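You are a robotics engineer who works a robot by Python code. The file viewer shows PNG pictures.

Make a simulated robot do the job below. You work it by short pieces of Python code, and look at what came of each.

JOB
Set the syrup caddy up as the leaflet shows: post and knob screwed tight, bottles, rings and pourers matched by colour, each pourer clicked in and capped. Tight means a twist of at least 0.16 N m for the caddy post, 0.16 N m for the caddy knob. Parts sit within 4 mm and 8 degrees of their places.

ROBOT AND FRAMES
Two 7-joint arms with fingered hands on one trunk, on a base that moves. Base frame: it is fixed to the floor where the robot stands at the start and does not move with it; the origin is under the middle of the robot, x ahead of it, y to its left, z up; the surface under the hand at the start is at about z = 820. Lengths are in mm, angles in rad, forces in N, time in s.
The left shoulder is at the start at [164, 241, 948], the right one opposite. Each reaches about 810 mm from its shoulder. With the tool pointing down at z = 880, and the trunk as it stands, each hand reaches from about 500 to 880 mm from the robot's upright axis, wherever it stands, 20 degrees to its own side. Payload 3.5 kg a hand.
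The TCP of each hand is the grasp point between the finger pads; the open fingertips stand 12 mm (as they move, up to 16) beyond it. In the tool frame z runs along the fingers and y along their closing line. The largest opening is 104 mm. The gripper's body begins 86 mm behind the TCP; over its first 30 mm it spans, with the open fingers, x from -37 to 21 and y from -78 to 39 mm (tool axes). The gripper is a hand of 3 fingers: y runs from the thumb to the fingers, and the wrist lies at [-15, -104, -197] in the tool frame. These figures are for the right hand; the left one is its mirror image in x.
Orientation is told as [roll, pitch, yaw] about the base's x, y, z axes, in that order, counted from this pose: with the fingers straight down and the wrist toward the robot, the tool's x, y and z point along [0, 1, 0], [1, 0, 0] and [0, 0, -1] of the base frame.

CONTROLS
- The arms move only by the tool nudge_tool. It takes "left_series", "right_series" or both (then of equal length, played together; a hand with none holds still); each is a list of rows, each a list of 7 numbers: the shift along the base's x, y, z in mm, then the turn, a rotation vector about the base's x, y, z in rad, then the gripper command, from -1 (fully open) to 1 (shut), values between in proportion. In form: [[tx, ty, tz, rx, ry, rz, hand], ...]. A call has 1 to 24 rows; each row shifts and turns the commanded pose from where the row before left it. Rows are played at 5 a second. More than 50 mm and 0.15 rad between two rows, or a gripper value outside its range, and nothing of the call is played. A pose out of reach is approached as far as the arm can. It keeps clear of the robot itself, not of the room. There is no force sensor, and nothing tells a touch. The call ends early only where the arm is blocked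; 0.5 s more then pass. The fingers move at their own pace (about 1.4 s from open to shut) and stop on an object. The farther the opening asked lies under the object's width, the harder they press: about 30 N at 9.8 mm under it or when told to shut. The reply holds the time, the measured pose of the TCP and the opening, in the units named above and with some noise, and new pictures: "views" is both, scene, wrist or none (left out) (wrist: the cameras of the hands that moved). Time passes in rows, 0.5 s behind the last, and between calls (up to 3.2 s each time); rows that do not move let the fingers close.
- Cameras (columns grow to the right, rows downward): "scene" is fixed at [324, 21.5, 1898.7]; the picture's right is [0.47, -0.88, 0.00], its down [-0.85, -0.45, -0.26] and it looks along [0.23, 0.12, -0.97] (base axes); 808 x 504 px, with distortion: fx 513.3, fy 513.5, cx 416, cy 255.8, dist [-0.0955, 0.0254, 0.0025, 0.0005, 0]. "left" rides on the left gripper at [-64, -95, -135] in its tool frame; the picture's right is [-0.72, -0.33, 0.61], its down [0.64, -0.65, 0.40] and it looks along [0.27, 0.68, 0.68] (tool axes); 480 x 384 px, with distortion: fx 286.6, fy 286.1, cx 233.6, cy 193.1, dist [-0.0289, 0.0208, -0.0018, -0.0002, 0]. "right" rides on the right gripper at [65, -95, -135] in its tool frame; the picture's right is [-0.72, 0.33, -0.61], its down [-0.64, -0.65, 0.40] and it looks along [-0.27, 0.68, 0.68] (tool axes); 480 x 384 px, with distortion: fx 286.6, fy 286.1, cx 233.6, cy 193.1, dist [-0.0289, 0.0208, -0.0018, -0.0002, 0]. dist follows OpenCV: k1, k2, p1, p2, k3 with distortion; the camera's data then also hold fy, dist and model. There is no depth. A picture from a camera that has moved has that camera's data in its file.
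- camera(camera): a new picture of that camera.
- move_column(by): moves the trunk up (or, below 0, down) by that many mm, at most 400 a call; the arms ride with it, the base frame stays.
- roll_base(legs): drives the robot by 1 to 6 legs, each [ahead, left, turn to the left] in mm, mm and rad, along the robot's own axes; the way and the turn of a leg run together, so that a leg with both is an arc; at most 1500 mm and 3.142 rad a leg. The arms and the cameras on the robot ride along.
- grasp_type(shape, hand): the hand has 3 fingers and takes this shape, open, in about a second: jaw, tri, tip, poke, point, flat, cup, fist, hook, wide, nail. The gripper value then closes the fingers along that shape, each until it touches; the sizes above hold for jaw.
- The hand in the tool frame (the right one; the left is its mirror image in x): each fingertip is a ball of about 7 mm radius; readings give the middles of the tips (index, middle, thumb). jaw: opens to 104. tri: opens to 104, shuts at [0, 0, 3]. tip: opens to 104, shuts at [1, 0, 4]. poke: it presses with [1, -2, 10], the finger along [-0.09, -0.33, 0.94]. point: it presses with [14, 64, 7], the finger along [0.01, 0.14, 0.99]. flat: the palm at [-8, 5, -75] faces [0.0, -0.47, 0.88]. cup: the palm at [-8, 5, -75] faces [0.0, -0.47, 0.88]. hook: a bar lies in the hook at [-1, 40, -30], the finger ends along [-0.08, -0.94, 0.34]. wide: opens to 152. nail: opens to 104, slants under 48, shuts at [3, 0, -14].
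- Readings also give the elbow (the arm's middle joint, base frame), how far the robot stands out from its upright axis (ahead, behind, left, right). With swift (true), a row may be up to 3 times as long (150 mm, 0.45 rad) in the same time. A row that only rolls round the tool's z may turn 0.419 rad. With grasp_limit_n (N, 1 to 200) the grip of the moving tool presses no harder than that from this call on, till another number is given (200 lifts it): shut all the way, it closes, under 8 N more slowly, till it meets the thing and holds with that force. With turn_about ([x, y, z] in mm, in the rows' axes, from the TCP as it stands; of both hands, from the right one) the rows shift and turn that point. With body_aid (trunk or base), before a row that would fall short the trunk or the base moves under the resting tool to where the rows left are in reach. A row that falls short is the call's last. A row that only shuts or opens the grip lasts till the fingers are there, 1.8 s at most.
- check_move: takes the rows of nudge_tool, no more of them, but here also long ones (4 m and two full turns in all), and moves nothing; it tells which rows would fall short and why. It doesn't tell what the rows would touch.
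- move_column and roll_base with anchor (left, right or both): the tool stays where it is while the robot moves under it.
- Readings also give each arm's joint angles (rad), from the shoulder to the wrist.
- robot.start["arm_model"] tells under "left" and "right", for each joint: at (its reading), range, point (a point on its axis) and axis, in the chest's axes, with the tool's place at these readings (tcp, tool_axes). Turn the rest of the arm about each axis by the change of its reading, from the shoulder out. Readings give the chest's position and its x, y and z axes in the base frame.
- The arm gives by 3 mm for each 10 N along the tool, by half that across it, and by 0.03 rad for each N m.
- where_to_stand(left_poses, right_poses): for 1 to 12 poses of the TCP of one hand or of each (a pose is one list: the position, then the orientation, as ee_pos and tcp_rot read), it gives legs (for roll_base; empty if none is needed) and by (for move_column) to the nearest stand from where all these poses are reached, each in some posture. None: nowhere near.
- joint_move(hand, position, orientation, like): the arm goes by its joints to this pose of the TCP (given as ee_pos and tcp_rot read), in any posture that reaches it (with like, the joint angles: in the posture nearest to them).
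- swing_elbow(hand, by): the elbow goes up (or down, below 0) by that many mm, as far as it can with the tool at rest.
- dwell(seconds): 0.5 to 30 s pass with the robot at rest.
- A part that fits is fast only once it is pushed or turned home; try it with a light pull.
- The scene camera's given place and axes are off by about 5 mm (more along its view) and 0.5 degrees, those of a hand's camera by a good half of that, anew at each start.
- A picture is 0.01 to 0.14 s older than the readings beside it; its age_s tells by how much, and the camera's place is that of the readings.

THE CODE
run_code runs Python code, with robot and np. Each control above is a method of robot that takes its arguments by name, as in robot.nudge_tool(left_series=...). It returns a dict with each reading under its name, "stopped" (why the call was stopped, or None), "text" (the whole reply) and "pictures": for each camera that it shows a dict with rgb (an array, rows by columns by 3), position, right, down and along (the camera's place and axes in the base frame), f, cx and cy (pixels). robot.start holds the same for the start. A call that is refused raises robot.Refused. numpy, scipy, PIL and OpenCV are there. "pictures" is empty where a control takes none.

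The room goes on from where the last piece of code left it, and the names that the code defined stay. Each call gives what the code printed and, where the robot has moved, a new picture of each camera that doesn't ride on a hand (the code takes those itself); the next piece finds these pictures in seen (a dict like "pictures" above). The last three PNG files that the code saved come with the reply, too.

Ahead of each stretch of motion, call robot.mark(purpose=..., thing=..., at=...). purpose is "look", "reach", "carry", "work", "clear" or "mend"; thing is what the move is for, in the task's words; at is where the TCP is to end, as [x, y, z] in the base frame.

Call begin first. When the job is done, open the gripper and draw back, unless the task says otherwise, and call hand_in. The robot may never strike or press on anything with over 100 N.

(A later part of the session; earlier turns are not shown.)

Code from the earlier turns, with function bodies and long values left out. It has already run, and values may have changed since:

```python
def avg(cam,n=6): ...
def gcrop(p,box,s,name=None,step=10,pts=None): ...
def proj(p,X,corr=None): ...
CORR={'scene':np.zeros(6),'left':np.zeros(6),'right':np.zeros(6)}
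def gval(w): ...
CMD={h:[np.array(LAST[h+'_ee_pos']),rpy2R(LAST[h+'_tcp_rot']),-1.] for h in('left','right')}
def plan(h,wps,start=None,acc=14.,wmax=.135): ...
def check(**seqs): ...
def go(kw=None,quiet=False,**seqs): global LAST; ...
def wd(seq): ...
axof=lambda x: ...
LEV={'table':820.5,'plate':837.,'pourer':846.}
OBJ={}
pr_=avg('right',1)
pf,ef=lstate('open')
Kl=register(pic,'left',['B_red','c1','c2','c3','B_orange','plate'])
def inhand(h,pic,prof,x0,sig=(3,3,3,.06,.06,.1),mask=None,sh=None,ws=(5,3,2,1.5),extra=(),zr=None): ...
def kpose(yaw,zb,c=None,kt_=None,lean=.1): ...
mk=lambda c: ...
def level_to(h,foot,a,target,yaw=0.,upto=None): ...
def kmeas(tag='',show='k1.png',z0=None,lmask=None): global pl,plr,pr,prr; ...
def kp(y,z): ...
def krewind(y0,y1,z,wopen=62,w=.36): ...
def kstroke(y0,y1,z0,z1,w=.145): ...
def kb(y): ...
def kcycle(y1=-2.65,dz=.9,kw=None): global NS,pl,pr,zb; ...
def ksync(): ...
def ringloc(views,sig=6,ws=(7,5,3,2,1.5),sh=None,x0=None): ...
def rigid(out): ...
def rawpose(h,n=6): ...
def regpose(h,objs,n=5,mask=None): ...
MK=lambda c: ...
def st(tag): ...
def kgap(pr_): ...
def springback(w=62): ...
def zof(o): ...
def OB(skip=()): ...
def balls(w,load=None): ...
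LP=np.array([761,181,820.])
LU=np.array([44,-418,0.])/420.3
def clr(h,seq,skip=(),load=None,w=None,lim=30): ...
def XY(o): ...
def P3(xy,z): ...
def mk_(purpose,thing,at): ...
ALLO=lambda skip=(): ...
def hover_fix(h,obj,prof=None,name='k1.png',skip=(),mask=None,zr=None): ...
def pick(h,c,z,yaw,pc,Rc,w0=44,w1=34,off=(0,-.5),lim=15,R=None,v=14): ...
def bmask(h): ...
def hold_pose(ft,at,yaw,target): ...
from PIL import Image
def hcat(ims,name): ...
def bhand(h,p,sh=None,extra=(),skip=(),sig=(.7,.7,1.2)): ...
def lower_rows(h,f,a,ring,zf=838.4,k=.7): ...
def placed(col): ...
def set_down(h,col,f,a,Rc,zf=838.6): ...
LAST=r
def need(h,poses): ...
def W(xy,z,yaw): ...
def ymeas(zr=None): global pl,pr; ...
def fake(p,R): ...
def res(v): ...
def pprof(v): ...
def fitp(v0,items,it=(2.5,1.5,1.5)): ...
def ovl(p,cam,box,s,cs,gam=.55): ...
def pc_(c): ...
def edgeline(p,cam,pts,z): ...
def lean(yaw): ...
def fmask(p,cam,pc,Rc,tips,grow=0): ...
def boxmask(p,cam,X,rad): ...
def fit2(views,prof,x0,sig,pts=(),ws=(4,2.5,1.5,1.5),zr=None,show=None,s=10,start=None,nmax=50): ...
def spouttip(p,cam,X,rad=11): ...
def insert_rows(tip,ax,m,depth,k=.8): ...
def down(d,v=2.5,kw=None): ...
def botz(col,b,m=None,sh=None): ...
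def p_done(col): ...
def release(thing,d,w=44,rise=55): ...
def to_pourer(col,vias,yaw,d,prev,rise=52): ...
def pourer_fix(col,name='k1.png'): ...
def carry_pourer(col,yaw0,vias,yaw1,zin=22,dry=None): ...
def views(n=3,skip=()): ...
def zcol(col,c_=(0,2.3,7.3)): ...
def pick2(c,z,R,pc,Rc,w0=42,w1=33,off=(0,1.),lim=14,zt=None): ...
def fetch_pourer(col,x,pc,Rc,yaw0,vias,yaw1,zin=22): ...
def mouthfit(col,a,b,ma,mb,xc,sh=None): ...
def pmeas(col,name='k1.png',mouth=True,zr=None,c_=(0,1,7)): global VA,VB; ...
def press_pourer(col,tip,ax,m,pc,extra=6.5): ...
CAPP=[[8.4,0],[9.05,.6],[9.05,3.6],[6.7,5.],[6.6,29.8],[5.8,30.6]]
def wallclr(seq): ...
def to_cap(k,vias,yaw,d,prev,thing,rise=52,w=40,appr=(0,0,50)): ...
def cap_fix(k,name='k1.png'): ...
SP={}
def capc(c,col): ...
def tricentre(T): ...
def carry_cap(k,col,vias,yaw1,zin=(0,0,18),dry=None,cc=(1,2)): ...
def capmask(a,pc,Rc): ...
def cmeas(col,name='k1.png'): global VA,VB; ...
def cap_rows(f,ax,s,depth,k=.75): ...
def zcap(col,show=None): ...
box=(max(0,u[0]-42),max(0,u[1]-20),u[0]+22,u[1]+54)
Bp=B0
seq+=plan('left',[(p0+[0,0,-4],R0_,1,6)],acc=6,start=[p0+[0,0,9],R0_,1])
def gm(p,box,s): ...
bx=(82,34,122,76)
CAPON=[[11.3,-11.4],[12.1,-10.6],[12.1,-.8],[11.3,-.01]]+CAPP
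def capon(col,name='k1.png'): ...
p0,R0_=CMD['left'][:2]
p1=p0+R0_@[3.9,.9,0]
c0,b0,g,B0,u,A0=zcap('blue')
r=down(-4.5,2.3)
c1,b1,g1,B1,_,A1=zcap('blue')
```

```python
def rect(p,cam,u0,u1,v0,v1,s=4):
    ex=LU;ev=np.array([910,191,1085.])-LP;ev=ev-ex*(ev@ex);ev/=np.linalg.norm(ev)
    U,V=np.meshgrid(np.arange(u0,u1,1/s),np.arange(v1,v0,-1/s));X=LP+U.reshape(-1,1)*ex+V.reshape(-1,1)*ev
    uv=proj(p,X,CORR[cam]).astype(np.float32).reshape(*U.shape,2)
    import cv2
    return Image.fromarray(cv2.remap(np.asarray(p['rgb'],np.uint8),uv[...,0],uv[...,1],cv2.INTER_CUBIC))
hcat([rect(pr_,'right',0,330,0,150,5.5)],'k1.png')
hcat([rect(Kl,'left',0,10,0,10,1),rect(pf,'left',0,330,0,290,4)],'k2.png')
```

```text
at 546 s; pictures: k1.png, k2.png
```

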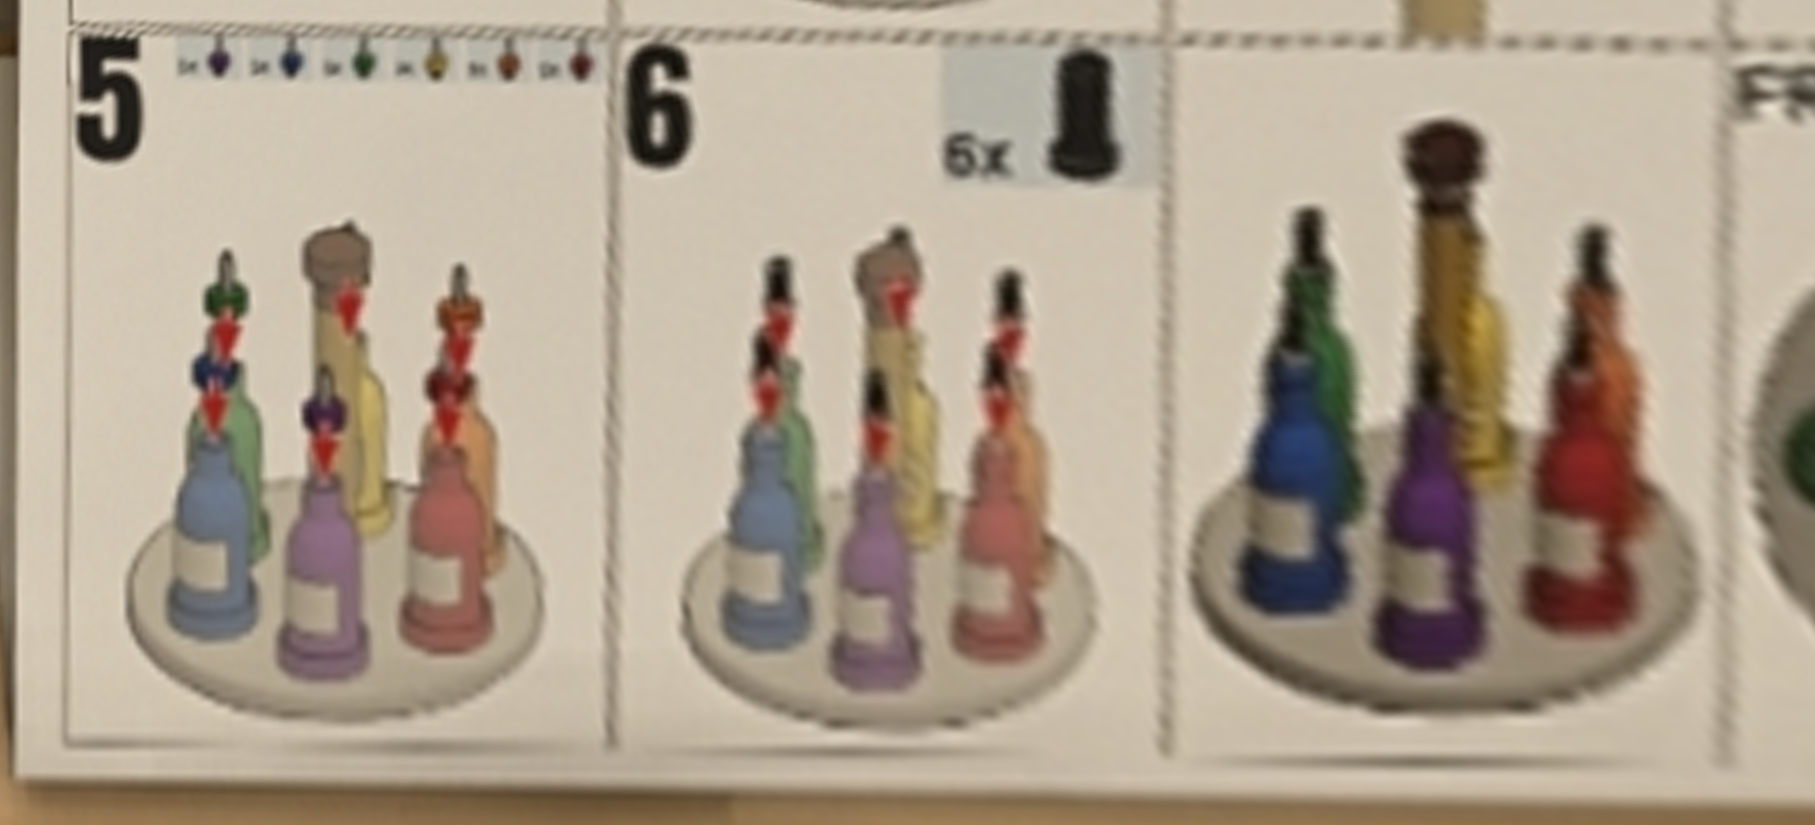

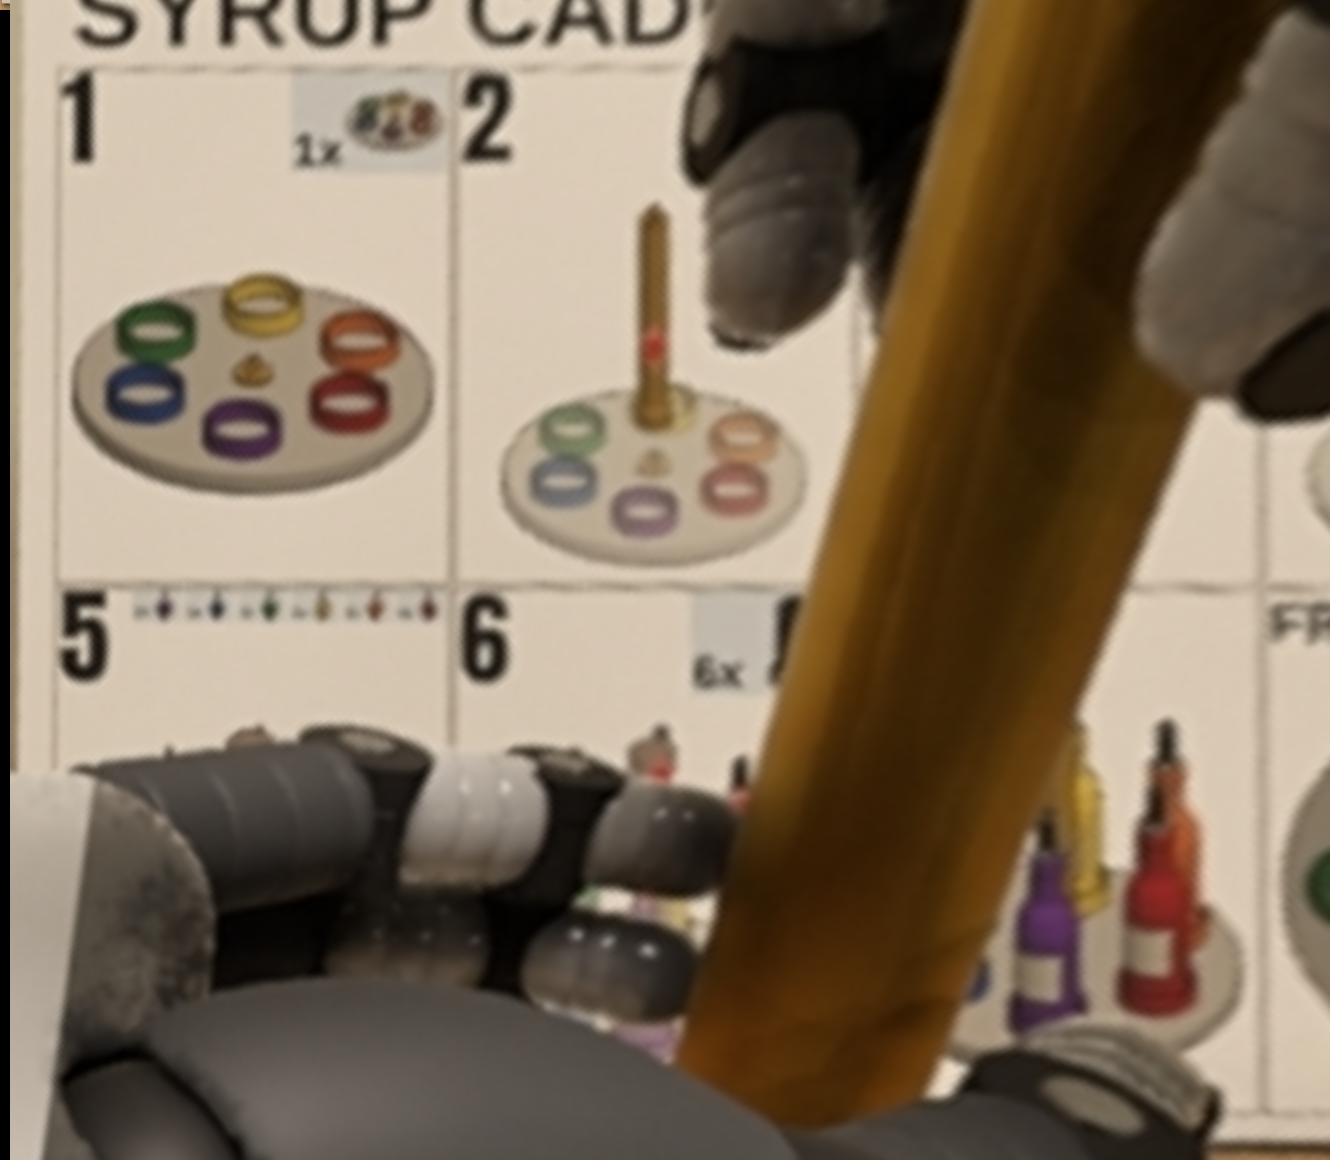

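```python
p0,R0_=CMD['left'][:2]
r=go(left=plan('left',[(p0+[0,0,31],R0_,1,8)],acc=6));print(r['left_fingertips'],tricentre(r['left_fingertips']))
f,ax,s,pc,Rc=cmeas('blue')
```

```text
t=547.5 left pos [538.4, 123.5, 1032.8] rot [0.122, -0.088, -2.256] err [-1.8 -0.8  2. ] mrad [-2. -3. -1.] w 5.1 q [1.688, 1.047, -1.592, 2.142, 2.173, -1.098, -1.187] elb [494.1, 477.8, 1223.3]
[[-10.9, 9.6, 4.2], [7.7, 11.1, 3.8], [-0.4, -10.2, 2.8]] (array([-0.94,  2.2 ]), np.float64(12.408288967661278))
cap foot [ 536.89  122.69 1011.72] tilt [-84.29 -69.32] [50, 24] 0.37 | tool [0.48 3.76 2.14] [ 0.1   0.19 -0.98] tcp-cmd [-3.05  0.53  1.55]
spout tip [ 537.87  121.74 1002.55] [-1.16 -1.86  0.26] [57, 60] 0.33 cap-spout [-0.98  0.94  9.17]
at 548 s; pictures: scene, k1.png
```

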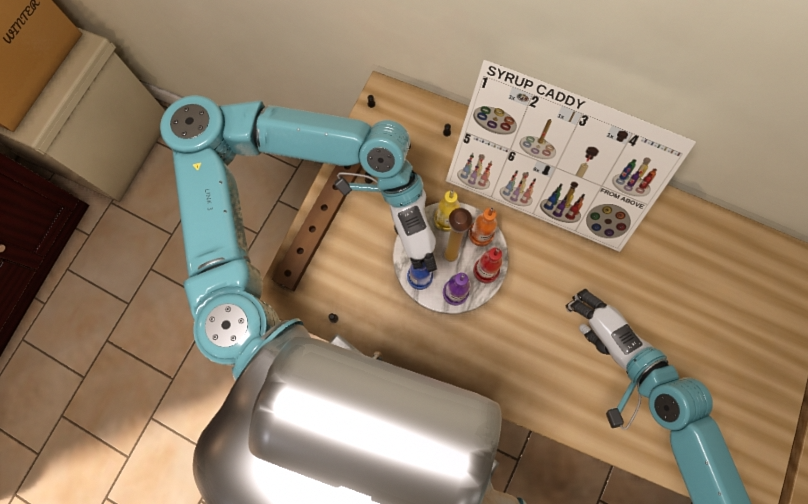

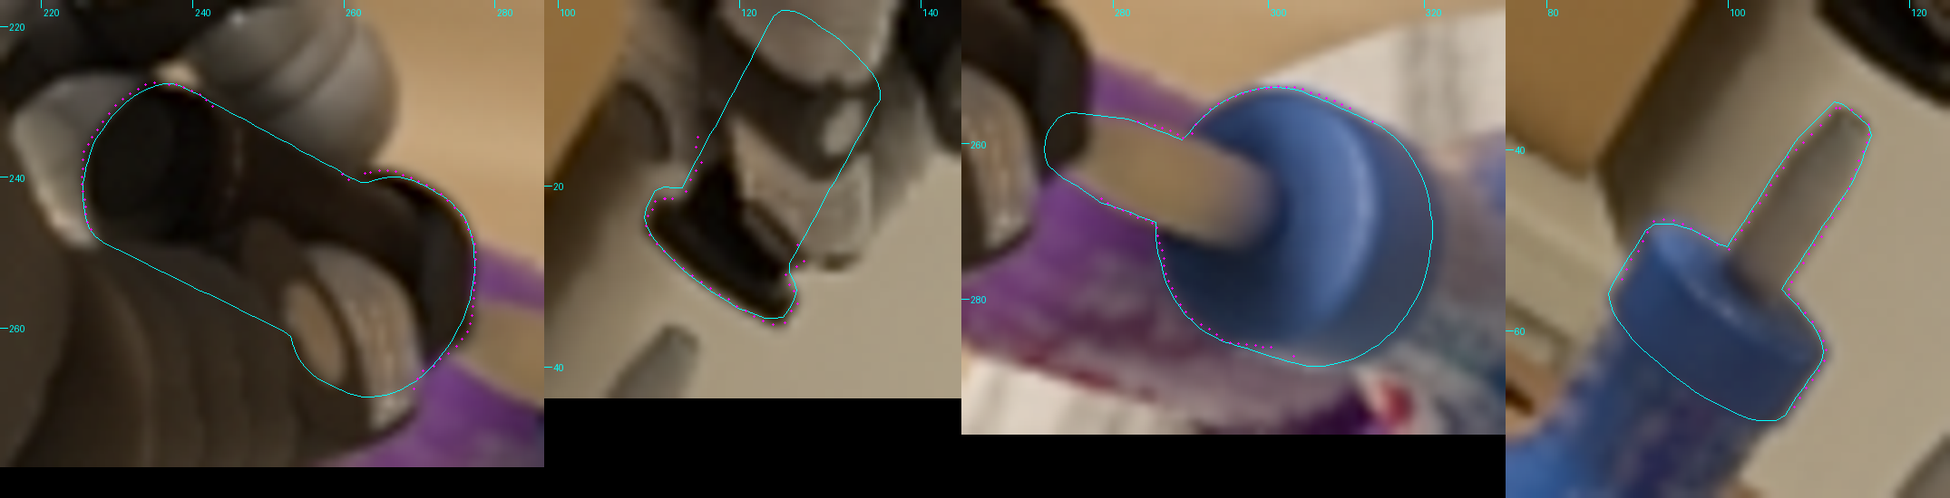

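```python
ps=avg('scene',4);pl=avg('left',4);pr=avg('right',4)
from PIL import Image
Image.fromarray(ps['rgb']).resize((1616,1008),Image.LANCZOS).save('s.png')
hcat([Image.fromarray(pl['rgb']).resize((960,768),Image.LANCZOS),Image.fromarray(pr['rgb']).resize((960,768),Image.LANCZOS)],'h.png')
f,ax,s,pc,Rc=cmeas('blue')
```

```text
cap foot [ 536.89  122.76 1011.75] tilt [-86.25 -75.12] [54, 24] 0.29 | tool [0.48 3.81 2.12] [ 0.1   0.2  -0.98] tcp-cmd [-3.05  0.53  1.55]
spout tip [ 537.86  121.69 1002.53] [-1.16 -1.92  0.24] [58, 60] 0.31 cap-spout [-0.96  1.06  9.22]
at 548 s; pictures: s.png, h.png, k1.png
```

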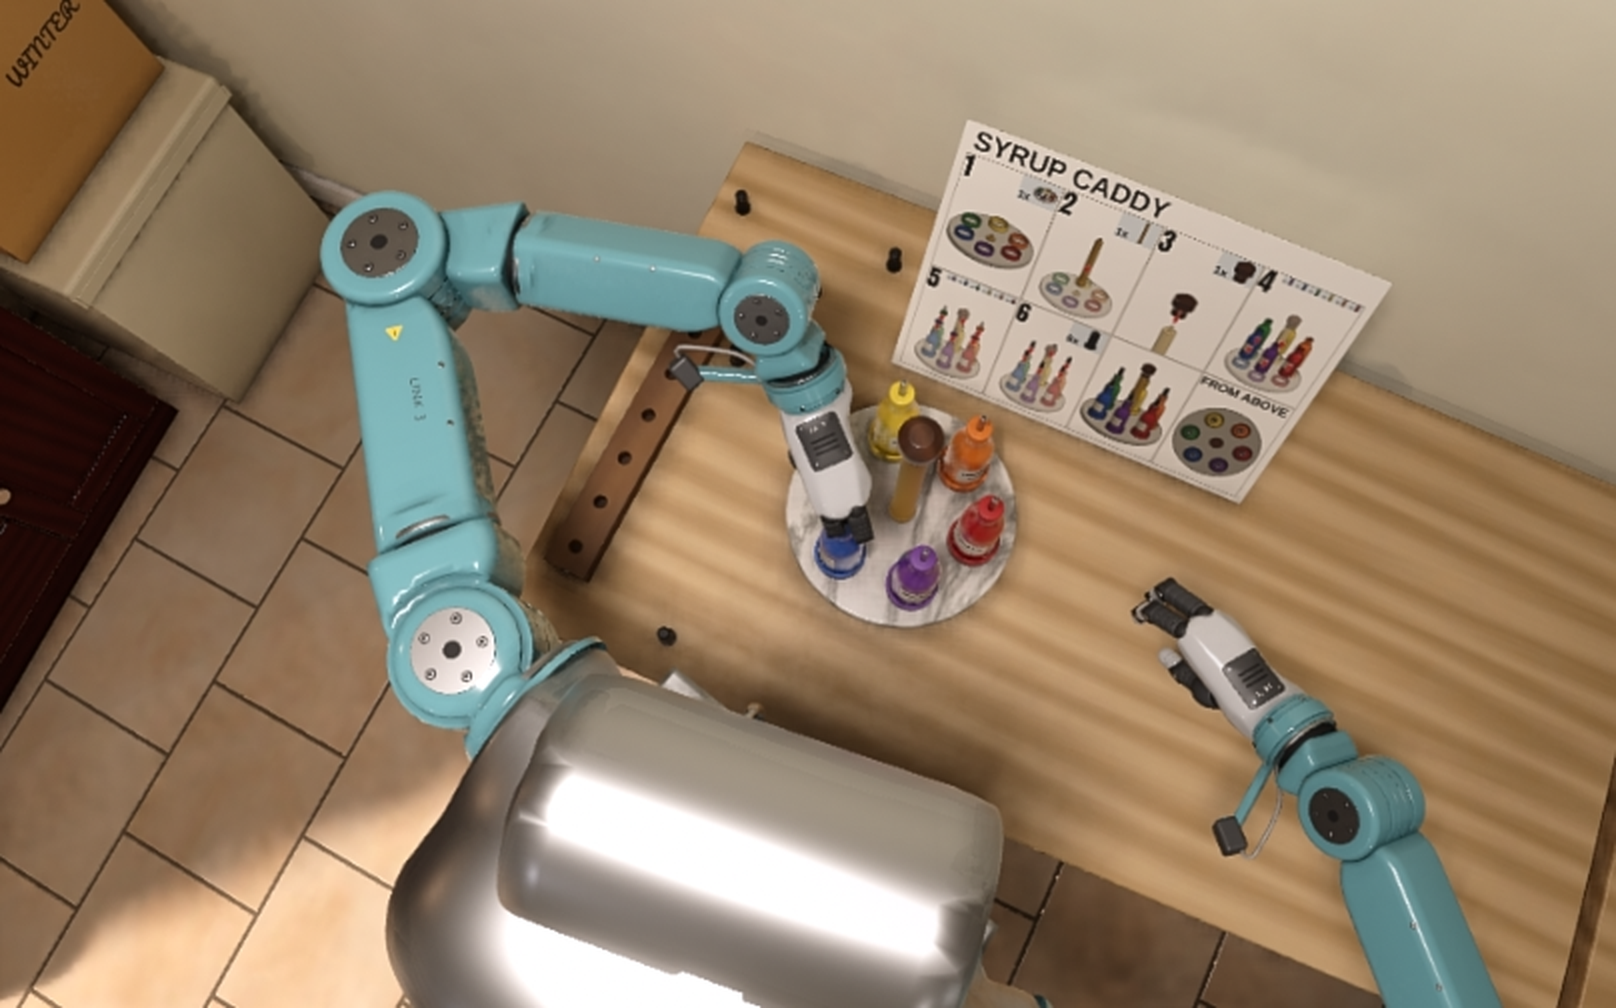

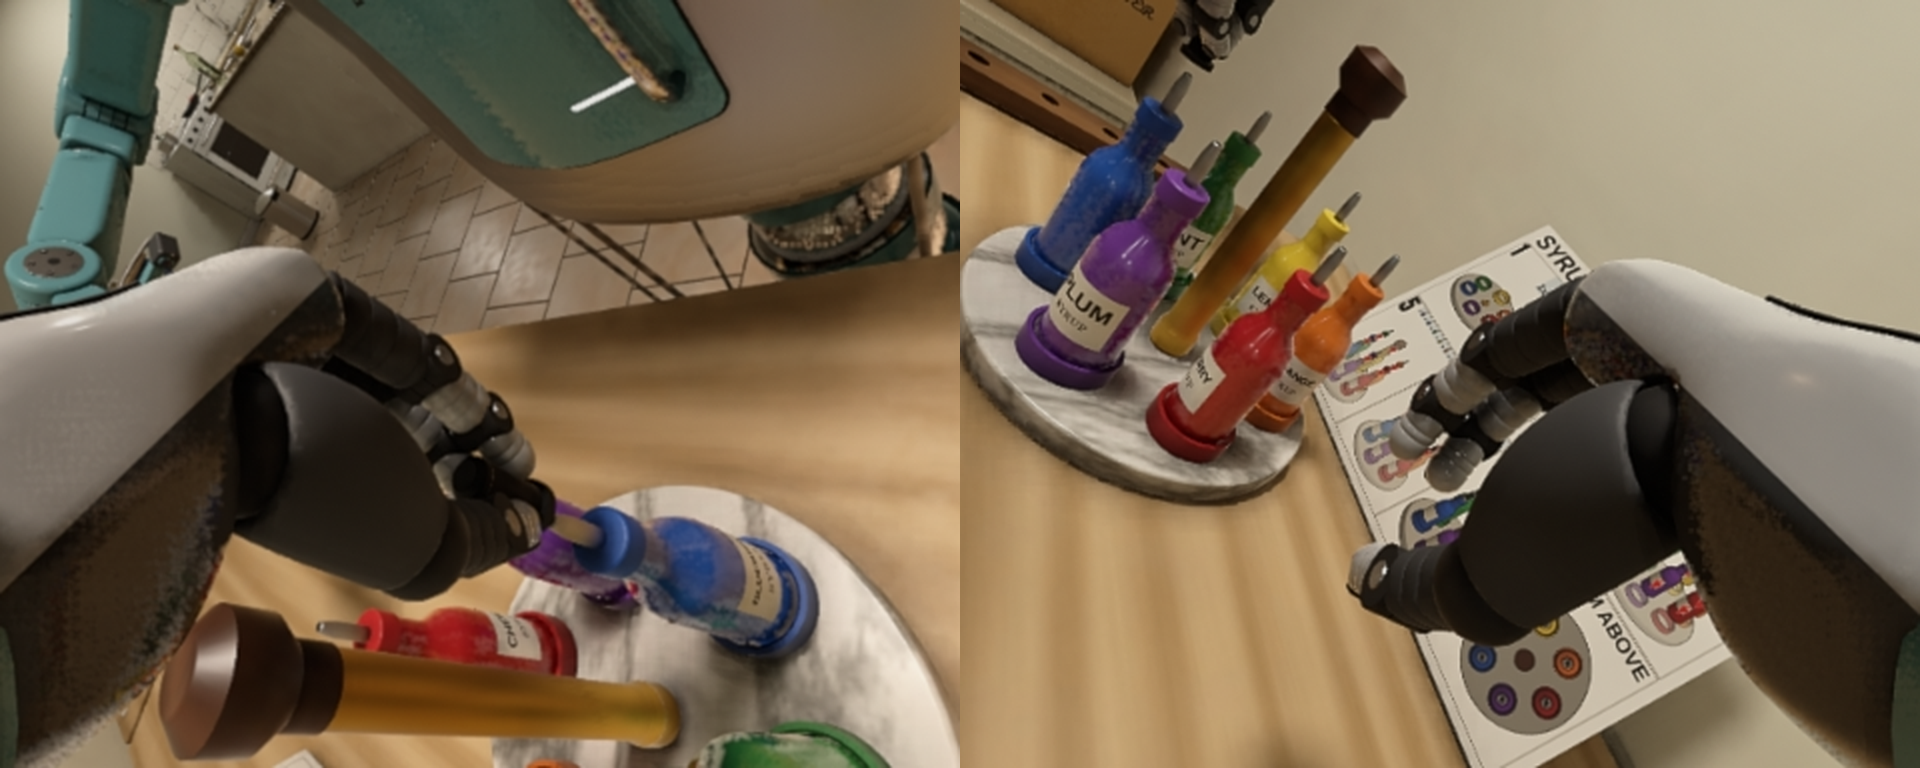

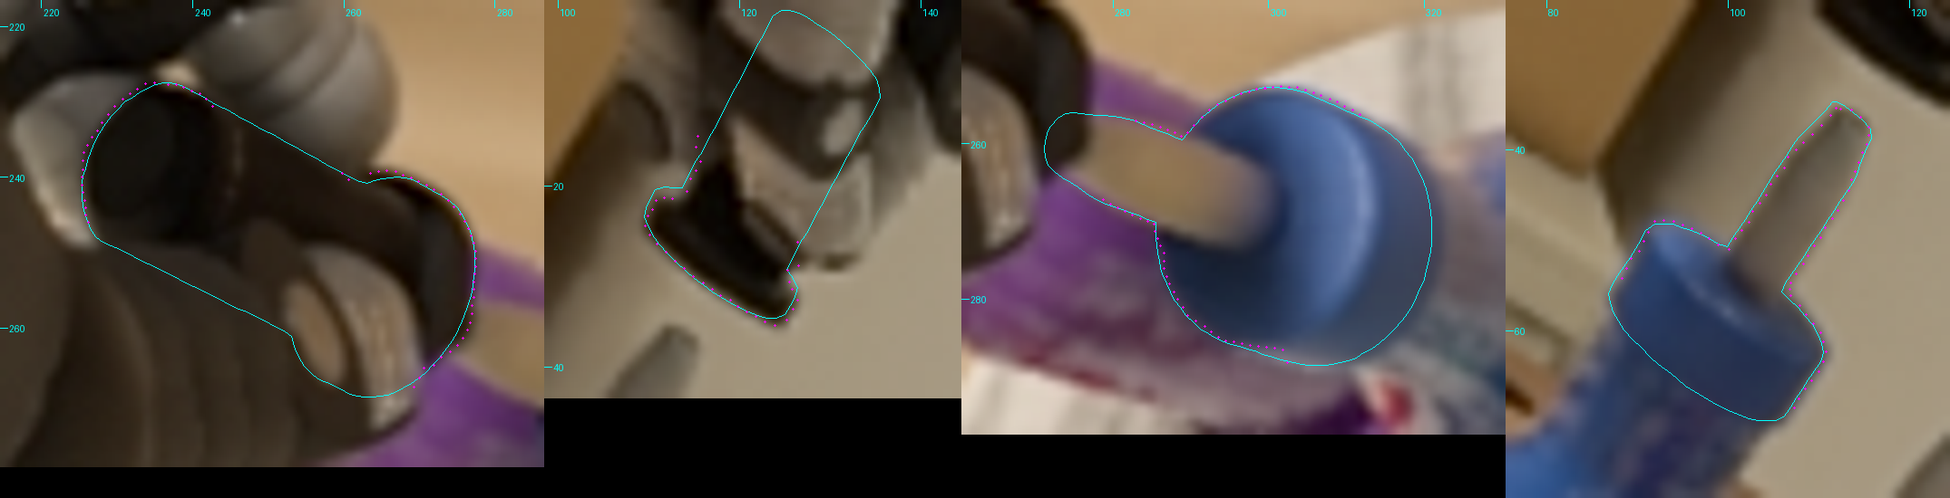

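```python
mk_('work','cap',P3(s[:2],992))
p1,R1=level_to('left',f,ax*.9+np.array([0,0,.1]),s+[0,0,3.0])
r=go(left=plan('left',[(p1,R1,1,6,0)],acc=5))
f,ax,s,pc,Rc=cmeas('blue');print(LAST['left_fingertips'])
```

```text
t=549.1 left pos [542.1, 124.3, 1024.2] rot [0.099, -0.186, -2.253] err [-0.6 -0.3  0.1] mrad [ 4. -1. -1.] w 5.1 q [1.616, 1.056, -1.573, 2.068, 2.265, -1.108, -1.299] elb [493.2, 480.2, 1212.5]
cap foot [ 538.39  121.89 1005.15] tilt [-11.15  -8.23] [63, 16] 0.24 | tool [0.13 3.28 1.25] [ 0.09  0.2  -0.98] tcp-cmd [-2.52  0.02  0.64]
spout tip [ 537.26  121.93 1002.6 ] [-1.75 -1.69  0.31] [51, 20] 0.5 cap-spout [ 1.13 -0.04  2.54]
[[-10.9, 9.6, 4.2], [7.7, 11.1, 3.8], [-0.4, -10.2, 2.8]]
at 549 s; pictures: scene, k1.png
```

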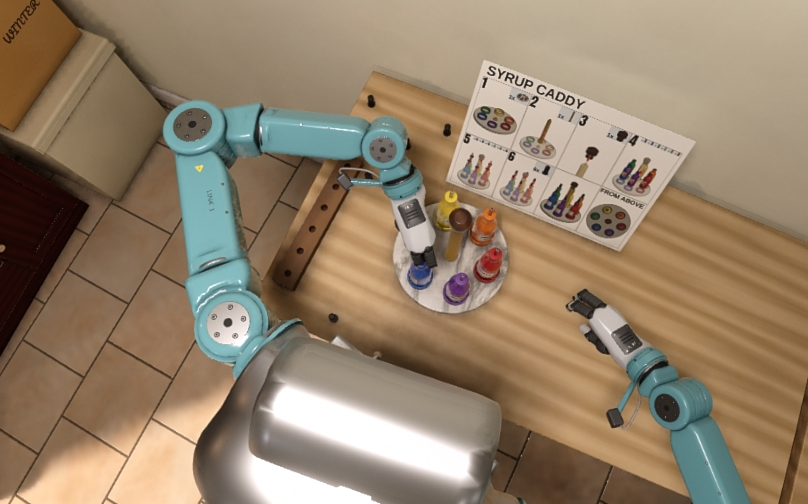

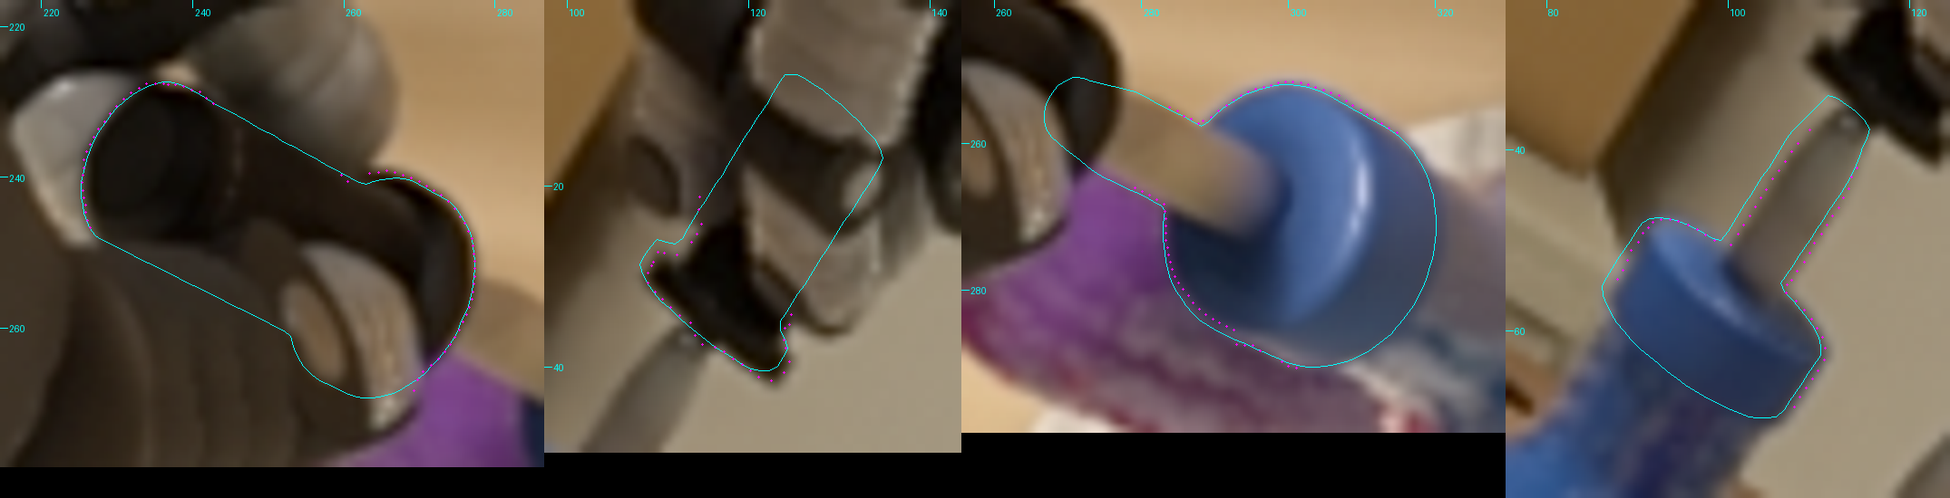

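```python
p0,R0_=CMD['left'][:2];d=(s-f)*[.7,.7,0];g0=f[2]-s[2]
seq=plan('left',[(p0+d+[0,0,-g0-5],R0_,1,3.5,0),(p0+d+[0,0,-g0-27.4-4.5],R0_,1,6)],acc=5)
r=go(left=seq,kw=dict(grasp_limit_n=11))
sh=[];o=zcap('blue',sh);hcat(sh+[gm(o[3],(70,10,150,100),6),gm(o[5],(205,205,325,310),5)],'k1.png')
```

```text
t=551.2 left pos [541.6, 122.3, 994.5] rot [0.1, -0.186, -2.251] err [-0.3 -2.3  4.8] mrad [ 4. -2.  1.] w 4.2 q [1.545, 1.044, -1.593, 2.054, 2.215, -1.065, -1.34] elb [495.7, 478.7, 1199.2]
  cap foot 976.84 collar top 975.05 bottle 842.06 [19, 7] [24] [55] give 4.9 tool [ 1.01  4.84 -0.27] tilt [-10.94 -12.59] [[-9.2, 9.7, 4.8], [9.3, 10.0, 4.2], [-1.0, -8.8, 3.7]]
at 551 s; pictures: scene, k1.png
```

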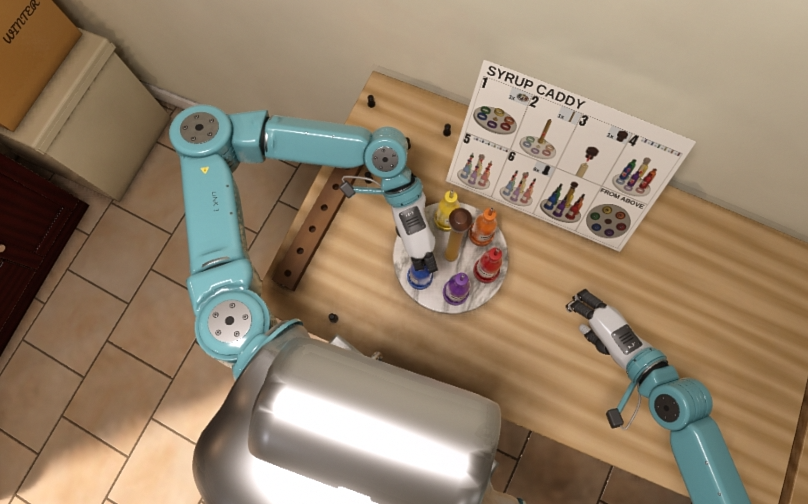

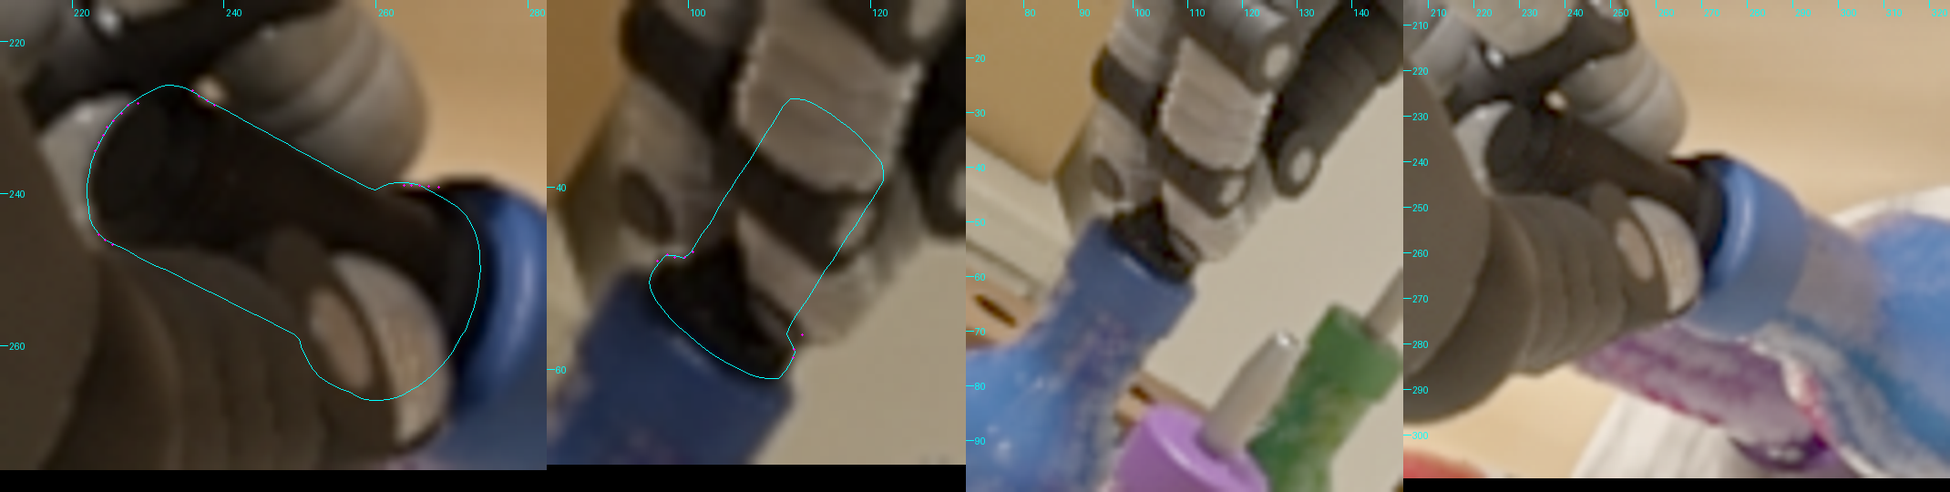

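```python
OBJ['c6']=['cap',974.9,np.array([537.8,122.0])]
```

```text
at 551 s; pictures: none, as the robot has not moved
```

```python
LEV['oncollar']=974.9;OBJ['c6']=['cap','oncollar',np.array([537.8,122.0])]
def to_cap(k,vias,yaw,d,prev,pk,rise=52,w=40,appr=(0,0,50),dry=False):
    p0,R0_=CMD['left'][:2];p1=p0+[0,0,-d];c=XY(k)
    s=plan('left',[(p1+[0,0,rise],R0_,gval(w),25,16)]+vias+[(P3(c,873)+appr,lean(yaw),gval(40),45,28),(P3(c,873),lean(yaw),gval(40),25)],start=[p1,R0_,gval(w)])
    cl_=clr('left',s);n,t=check(left=s+[(P3(c,843),lean(yaw),0)]);print(len(s),cl_,min(wd(s)),'wall',wallclr(s),t)
    assert t.startswith('every') and min([v[0] for k_,v in cl_.items() if prev not in k_ and k_!=pk and k_!=k]+[99])>10 and wallclr(s)>8
    if dry:return
    mk_('clear','cap',p1+[0,0,rise])
    go(left=[(p1,R0_,1.),(p1,R0_,gval(w))],quiet=True)
    mk_('reach','cap',P3(c,843));return go(left=s)
to_cap('c5',[(np.array([470,175,1045.]),lean(-2.35),gval(40),45,40)],-2.4,-4.5,'blue','c6',rise=48,dry=True)
```

```text
12 {'knob': (26, 0, 10), 'P_green_s': (22, 0, 9), 'B_blue_n': (21, 0, 7), 'P_blue': (12, 0, 7), 'P_blue_s': (13, 0, 3), 'c6': (7, 0, 3), 'c5': (19, 11, 7)} 219 wall 265 left hand would fall short: row 7, 8, 9 (row 7: joint 4 at its end (1 is at the shoulder); short by 11.0 mm and 0.0 rad; another posture of the arm reaches the last pose; with body_aid the robot looks for a place from which the rows are in reach)
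Traceback (most recent call last):
  File "code201", line 11, in <module>
    to_cap('c5',[(np.array([470,175,1045.]),lean(-2.35),gval(40),45,40)],-2.4,-4.5,'blue','c6',rise=48,dry=True)
    ~~~~~~^^^^^^^^^^^^^^^^^^^^^^^^^^^^^^^^^^^^^^^^^^^^^^^^^^^^^^^^^^^^^^^^^^^^^^^^^^^^^^^^^^^^^^^^^^^^^^^^^^^^^^
  File "code201", line 6, in to_cap
    assert t.startswith('every') and min([v[0] for k_,v in cl_.items() if prev not in k_ and k_!=pk and k_!=k]+[99])>10 and wallclr(s)>8
           ^^^^^^^^^^^^^^^^^^^^^^^^^^^^^^^^^^^^^^^^^^^^^^^^^^^^^^^^^^^^^^^^^^^^^^^^^^^^^^^^^^^^^^^^^^^^^^^^^^^^^^^^^^^^^^^^^^^^^^^^^^^^^
AssertionError
at 551 s; pictures: scene
```

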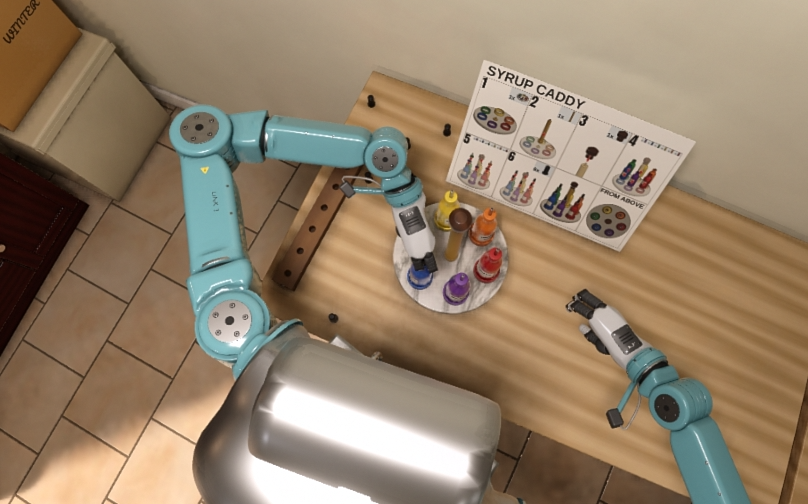

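```python
for yaw in (-2.3,-2.4,-2.55,-2.7):
    print(yaw,wd([(P3(XY('c5'),z),lean(yaw),0) for z in (843,873,900)]))
try: to_cap('c5',[(np.array([490,175,1030.]),lean(-2.35),gval(40),45,35)],-2.5,-4.5,'blue','c6',rise=46,appr=(35,-15,32),dry=True)
except AssertionError: print('no')
```

```text
-2.3 [262, 242, 225]
-2.4 [266, 245, 229]
-2.55 [270, 250, 234]
-2.7 [274, 254, 238]
11 {'knob': (26, 0, 10), 'P_green_s': (22, 0, 9), 'B_blue_n': (21, 0, 7), 'P_blue': (12, 0, 7), 'P_blue_s': (13, 0, 3), 'c6': (7, 0, 3), 'c5': (19, 10, 7)} 249 wall 265 every row is in reach
at 551 s; pictures: scene
```

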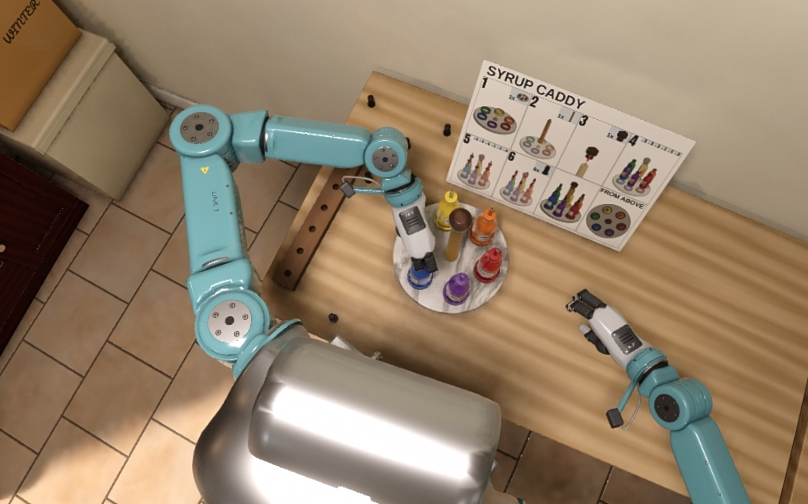

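```python
r=to_cap('c5',[(np.array([490,175,1030.]),lean(-2.35),gval(40),45,35)],-2.5,-4.5,'blue','c6',rise=46,appr=(35,-15,32))
x,pc,Rc=cap_fix('c5');print(LAST['left_fingertips'],tricentre(LAST['left_fingertips']))
b=avg('right',4);gm(b,(60,0,200,110),7).save('k2.png')
```

```text
11 {'knob': (26, 0, 10), 'P_green_s': (22, 0, 9), 'B_blue_n': (21, 0, 7), 'P_blue': (12, 0, 7), 'P_blue_s': (13, 0, 3), 'c6': (7, 0, 3), 'c5': (19, 10, 7)} 249 wall 265 every row is in reach
t=555.7 left pos [373.2, 243.2, 876.1] rot [0.045, -0.04, -2.496] err [-1.6 -0.   3.1] mrad [-4. -3.  4.] w 38.8 q [1.264, 1.436, -1.885, 2.48, 1.669, -0.984, -1.524] elb [390.9, 545.4, 1187.3]
c5 [373.96 245.   820.1 ] shift [-0.88  1.79] [67] 0.43 | tcp-cmd [-3.44  0.78  2.82]
[[-9.2, 28.0, 3.2], [8.3, 27.2, 4.7], [1.5, -28.1, 3.1]] (array([-1.7 ,  0.36]), np.float64(28.63978035857364))
at 556 s; pictures: scene, k1.png, k2.png
```

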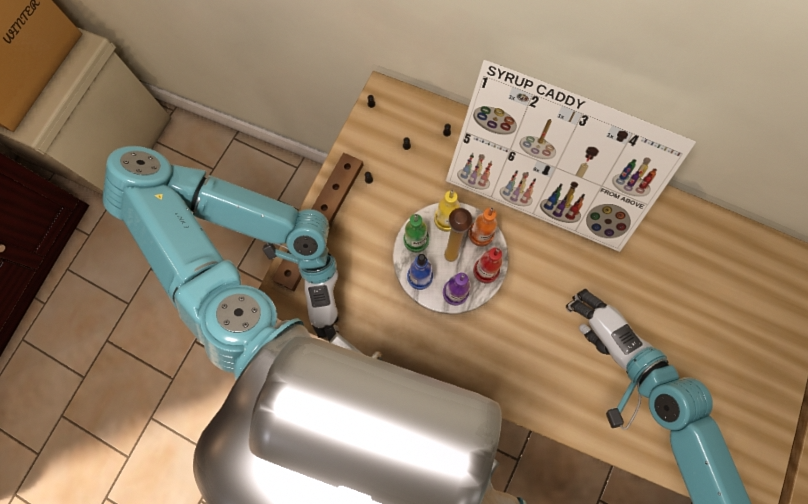

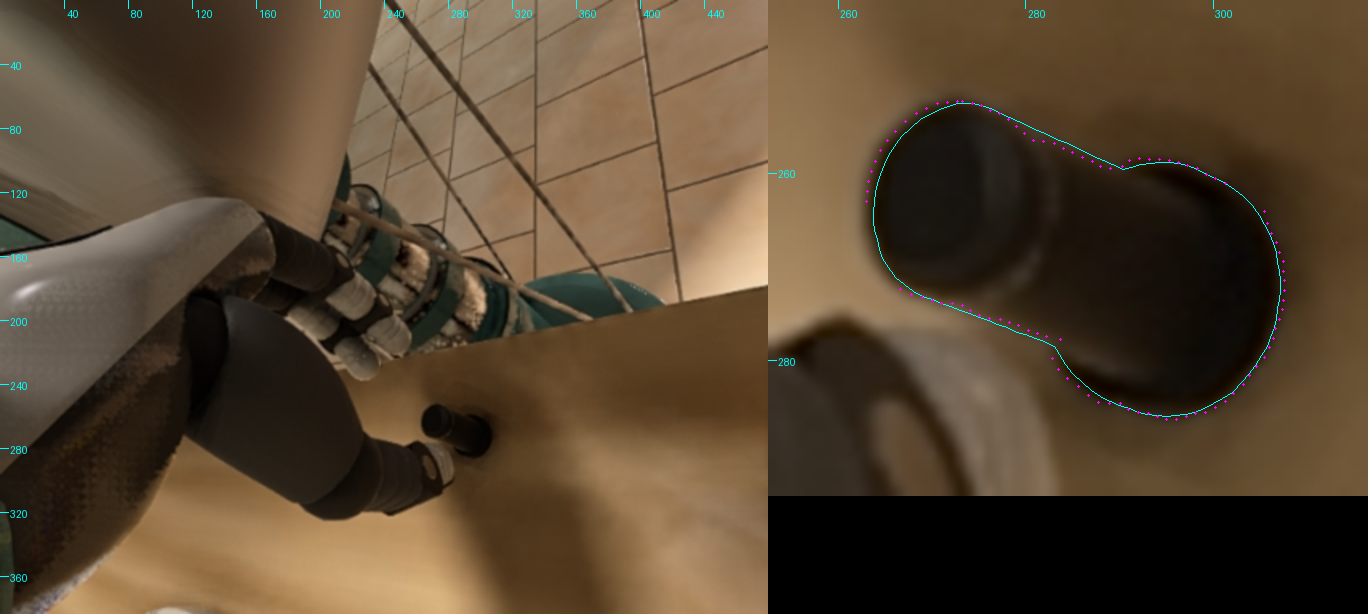

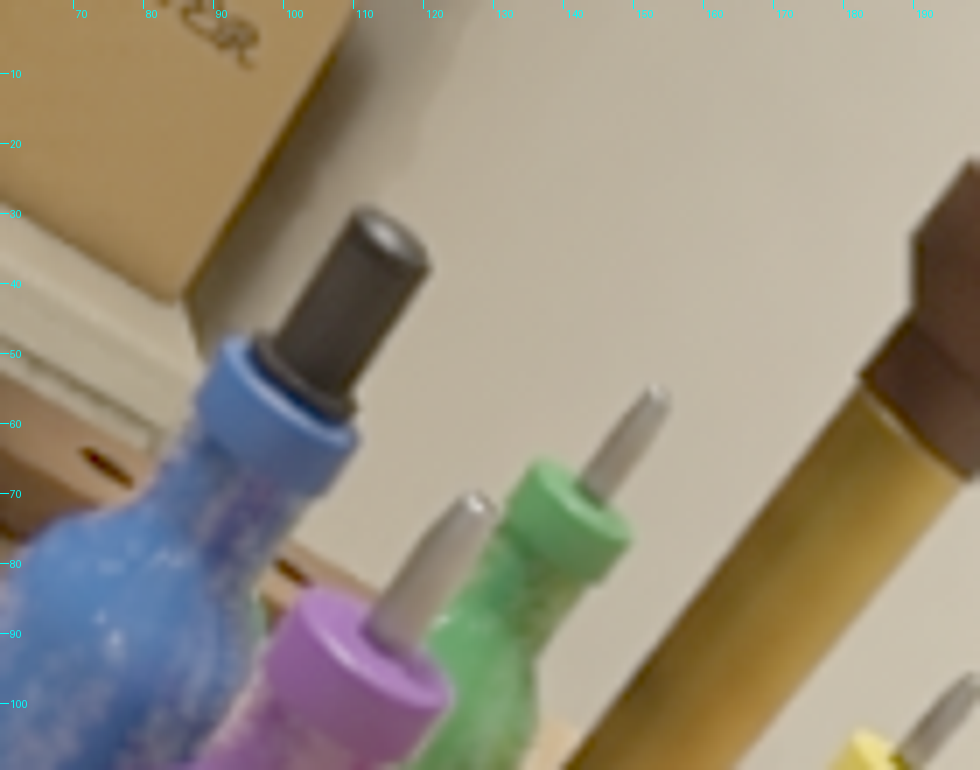

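```python
def capdown(k,c,R,pc,Rc,z=842.3,w0=36,off=(.7,1.5),lim=9):
    OBJ[k][2]=np.array(c[:2]);CMD['left']=[pc,Rc,CMD['left'][2]];p=P3(c[:2],z)-R@[off[0],off[1],0]
    r=go(left=plan('left',[(p+[0,0,12],R,gval(w0),14,4),(p,R,gval(w0-3),9)]),kw=dict(grasp_limit_n=lim))
    x,pc,Rc=cap_fix(k);t=Rc.T@(P3(x[:2],pc[2]-3)-pc);print('cap in tool',t,'z',pc[2],LAST['left_fingertips'])
    d=Rc@[t[0]-off[0],t[1]-off[1],0];d[2]=z-pc[2];print('trim',d);return d
def capclose(d,w1=24):
    p,R=CMD['left'][:2];d=np.where(np.abs(d)<.5,0,np.clip(d,-3.5,3.5));p=p+d
    r=go(left=[(p,R,gval(w1)),(p,R,1.),(p,R,1.)]);print(r['left_fingertips'],tricentre(r['left_fingertips']));return r
d=capdown('c5',x,lean(-2.5),pc,Rc)
```

```text
t=556.9 left pos [375.9, 244.8, 840.8] rot [0.037, -0.038, -2.504] err [ 1.2 -1.7 -1.4] mrad [ 4.  0. -4.] w 32.8 q [1.253, 1.353, -1.981, 2.375, 1.63, -0.908, -1.567] elb [408.4, 534.9, 1175.2]
c5 [374.9  245.67 820.02] shift [0.94 0.67] [46] 0.2 | tcp-cmd [ 0.71 -0.97 -2.03]
cap in tool [-0.59  0.22  2.99] z 840.1842517987882 [[-8.3, 22.9, 3.5], [8.7, 23.6, 3.4], [-0.2, -24.3, 3.8]]
trim [0.26 1.79 2.12]
at 557 s; pictures: scene, k1.png
```

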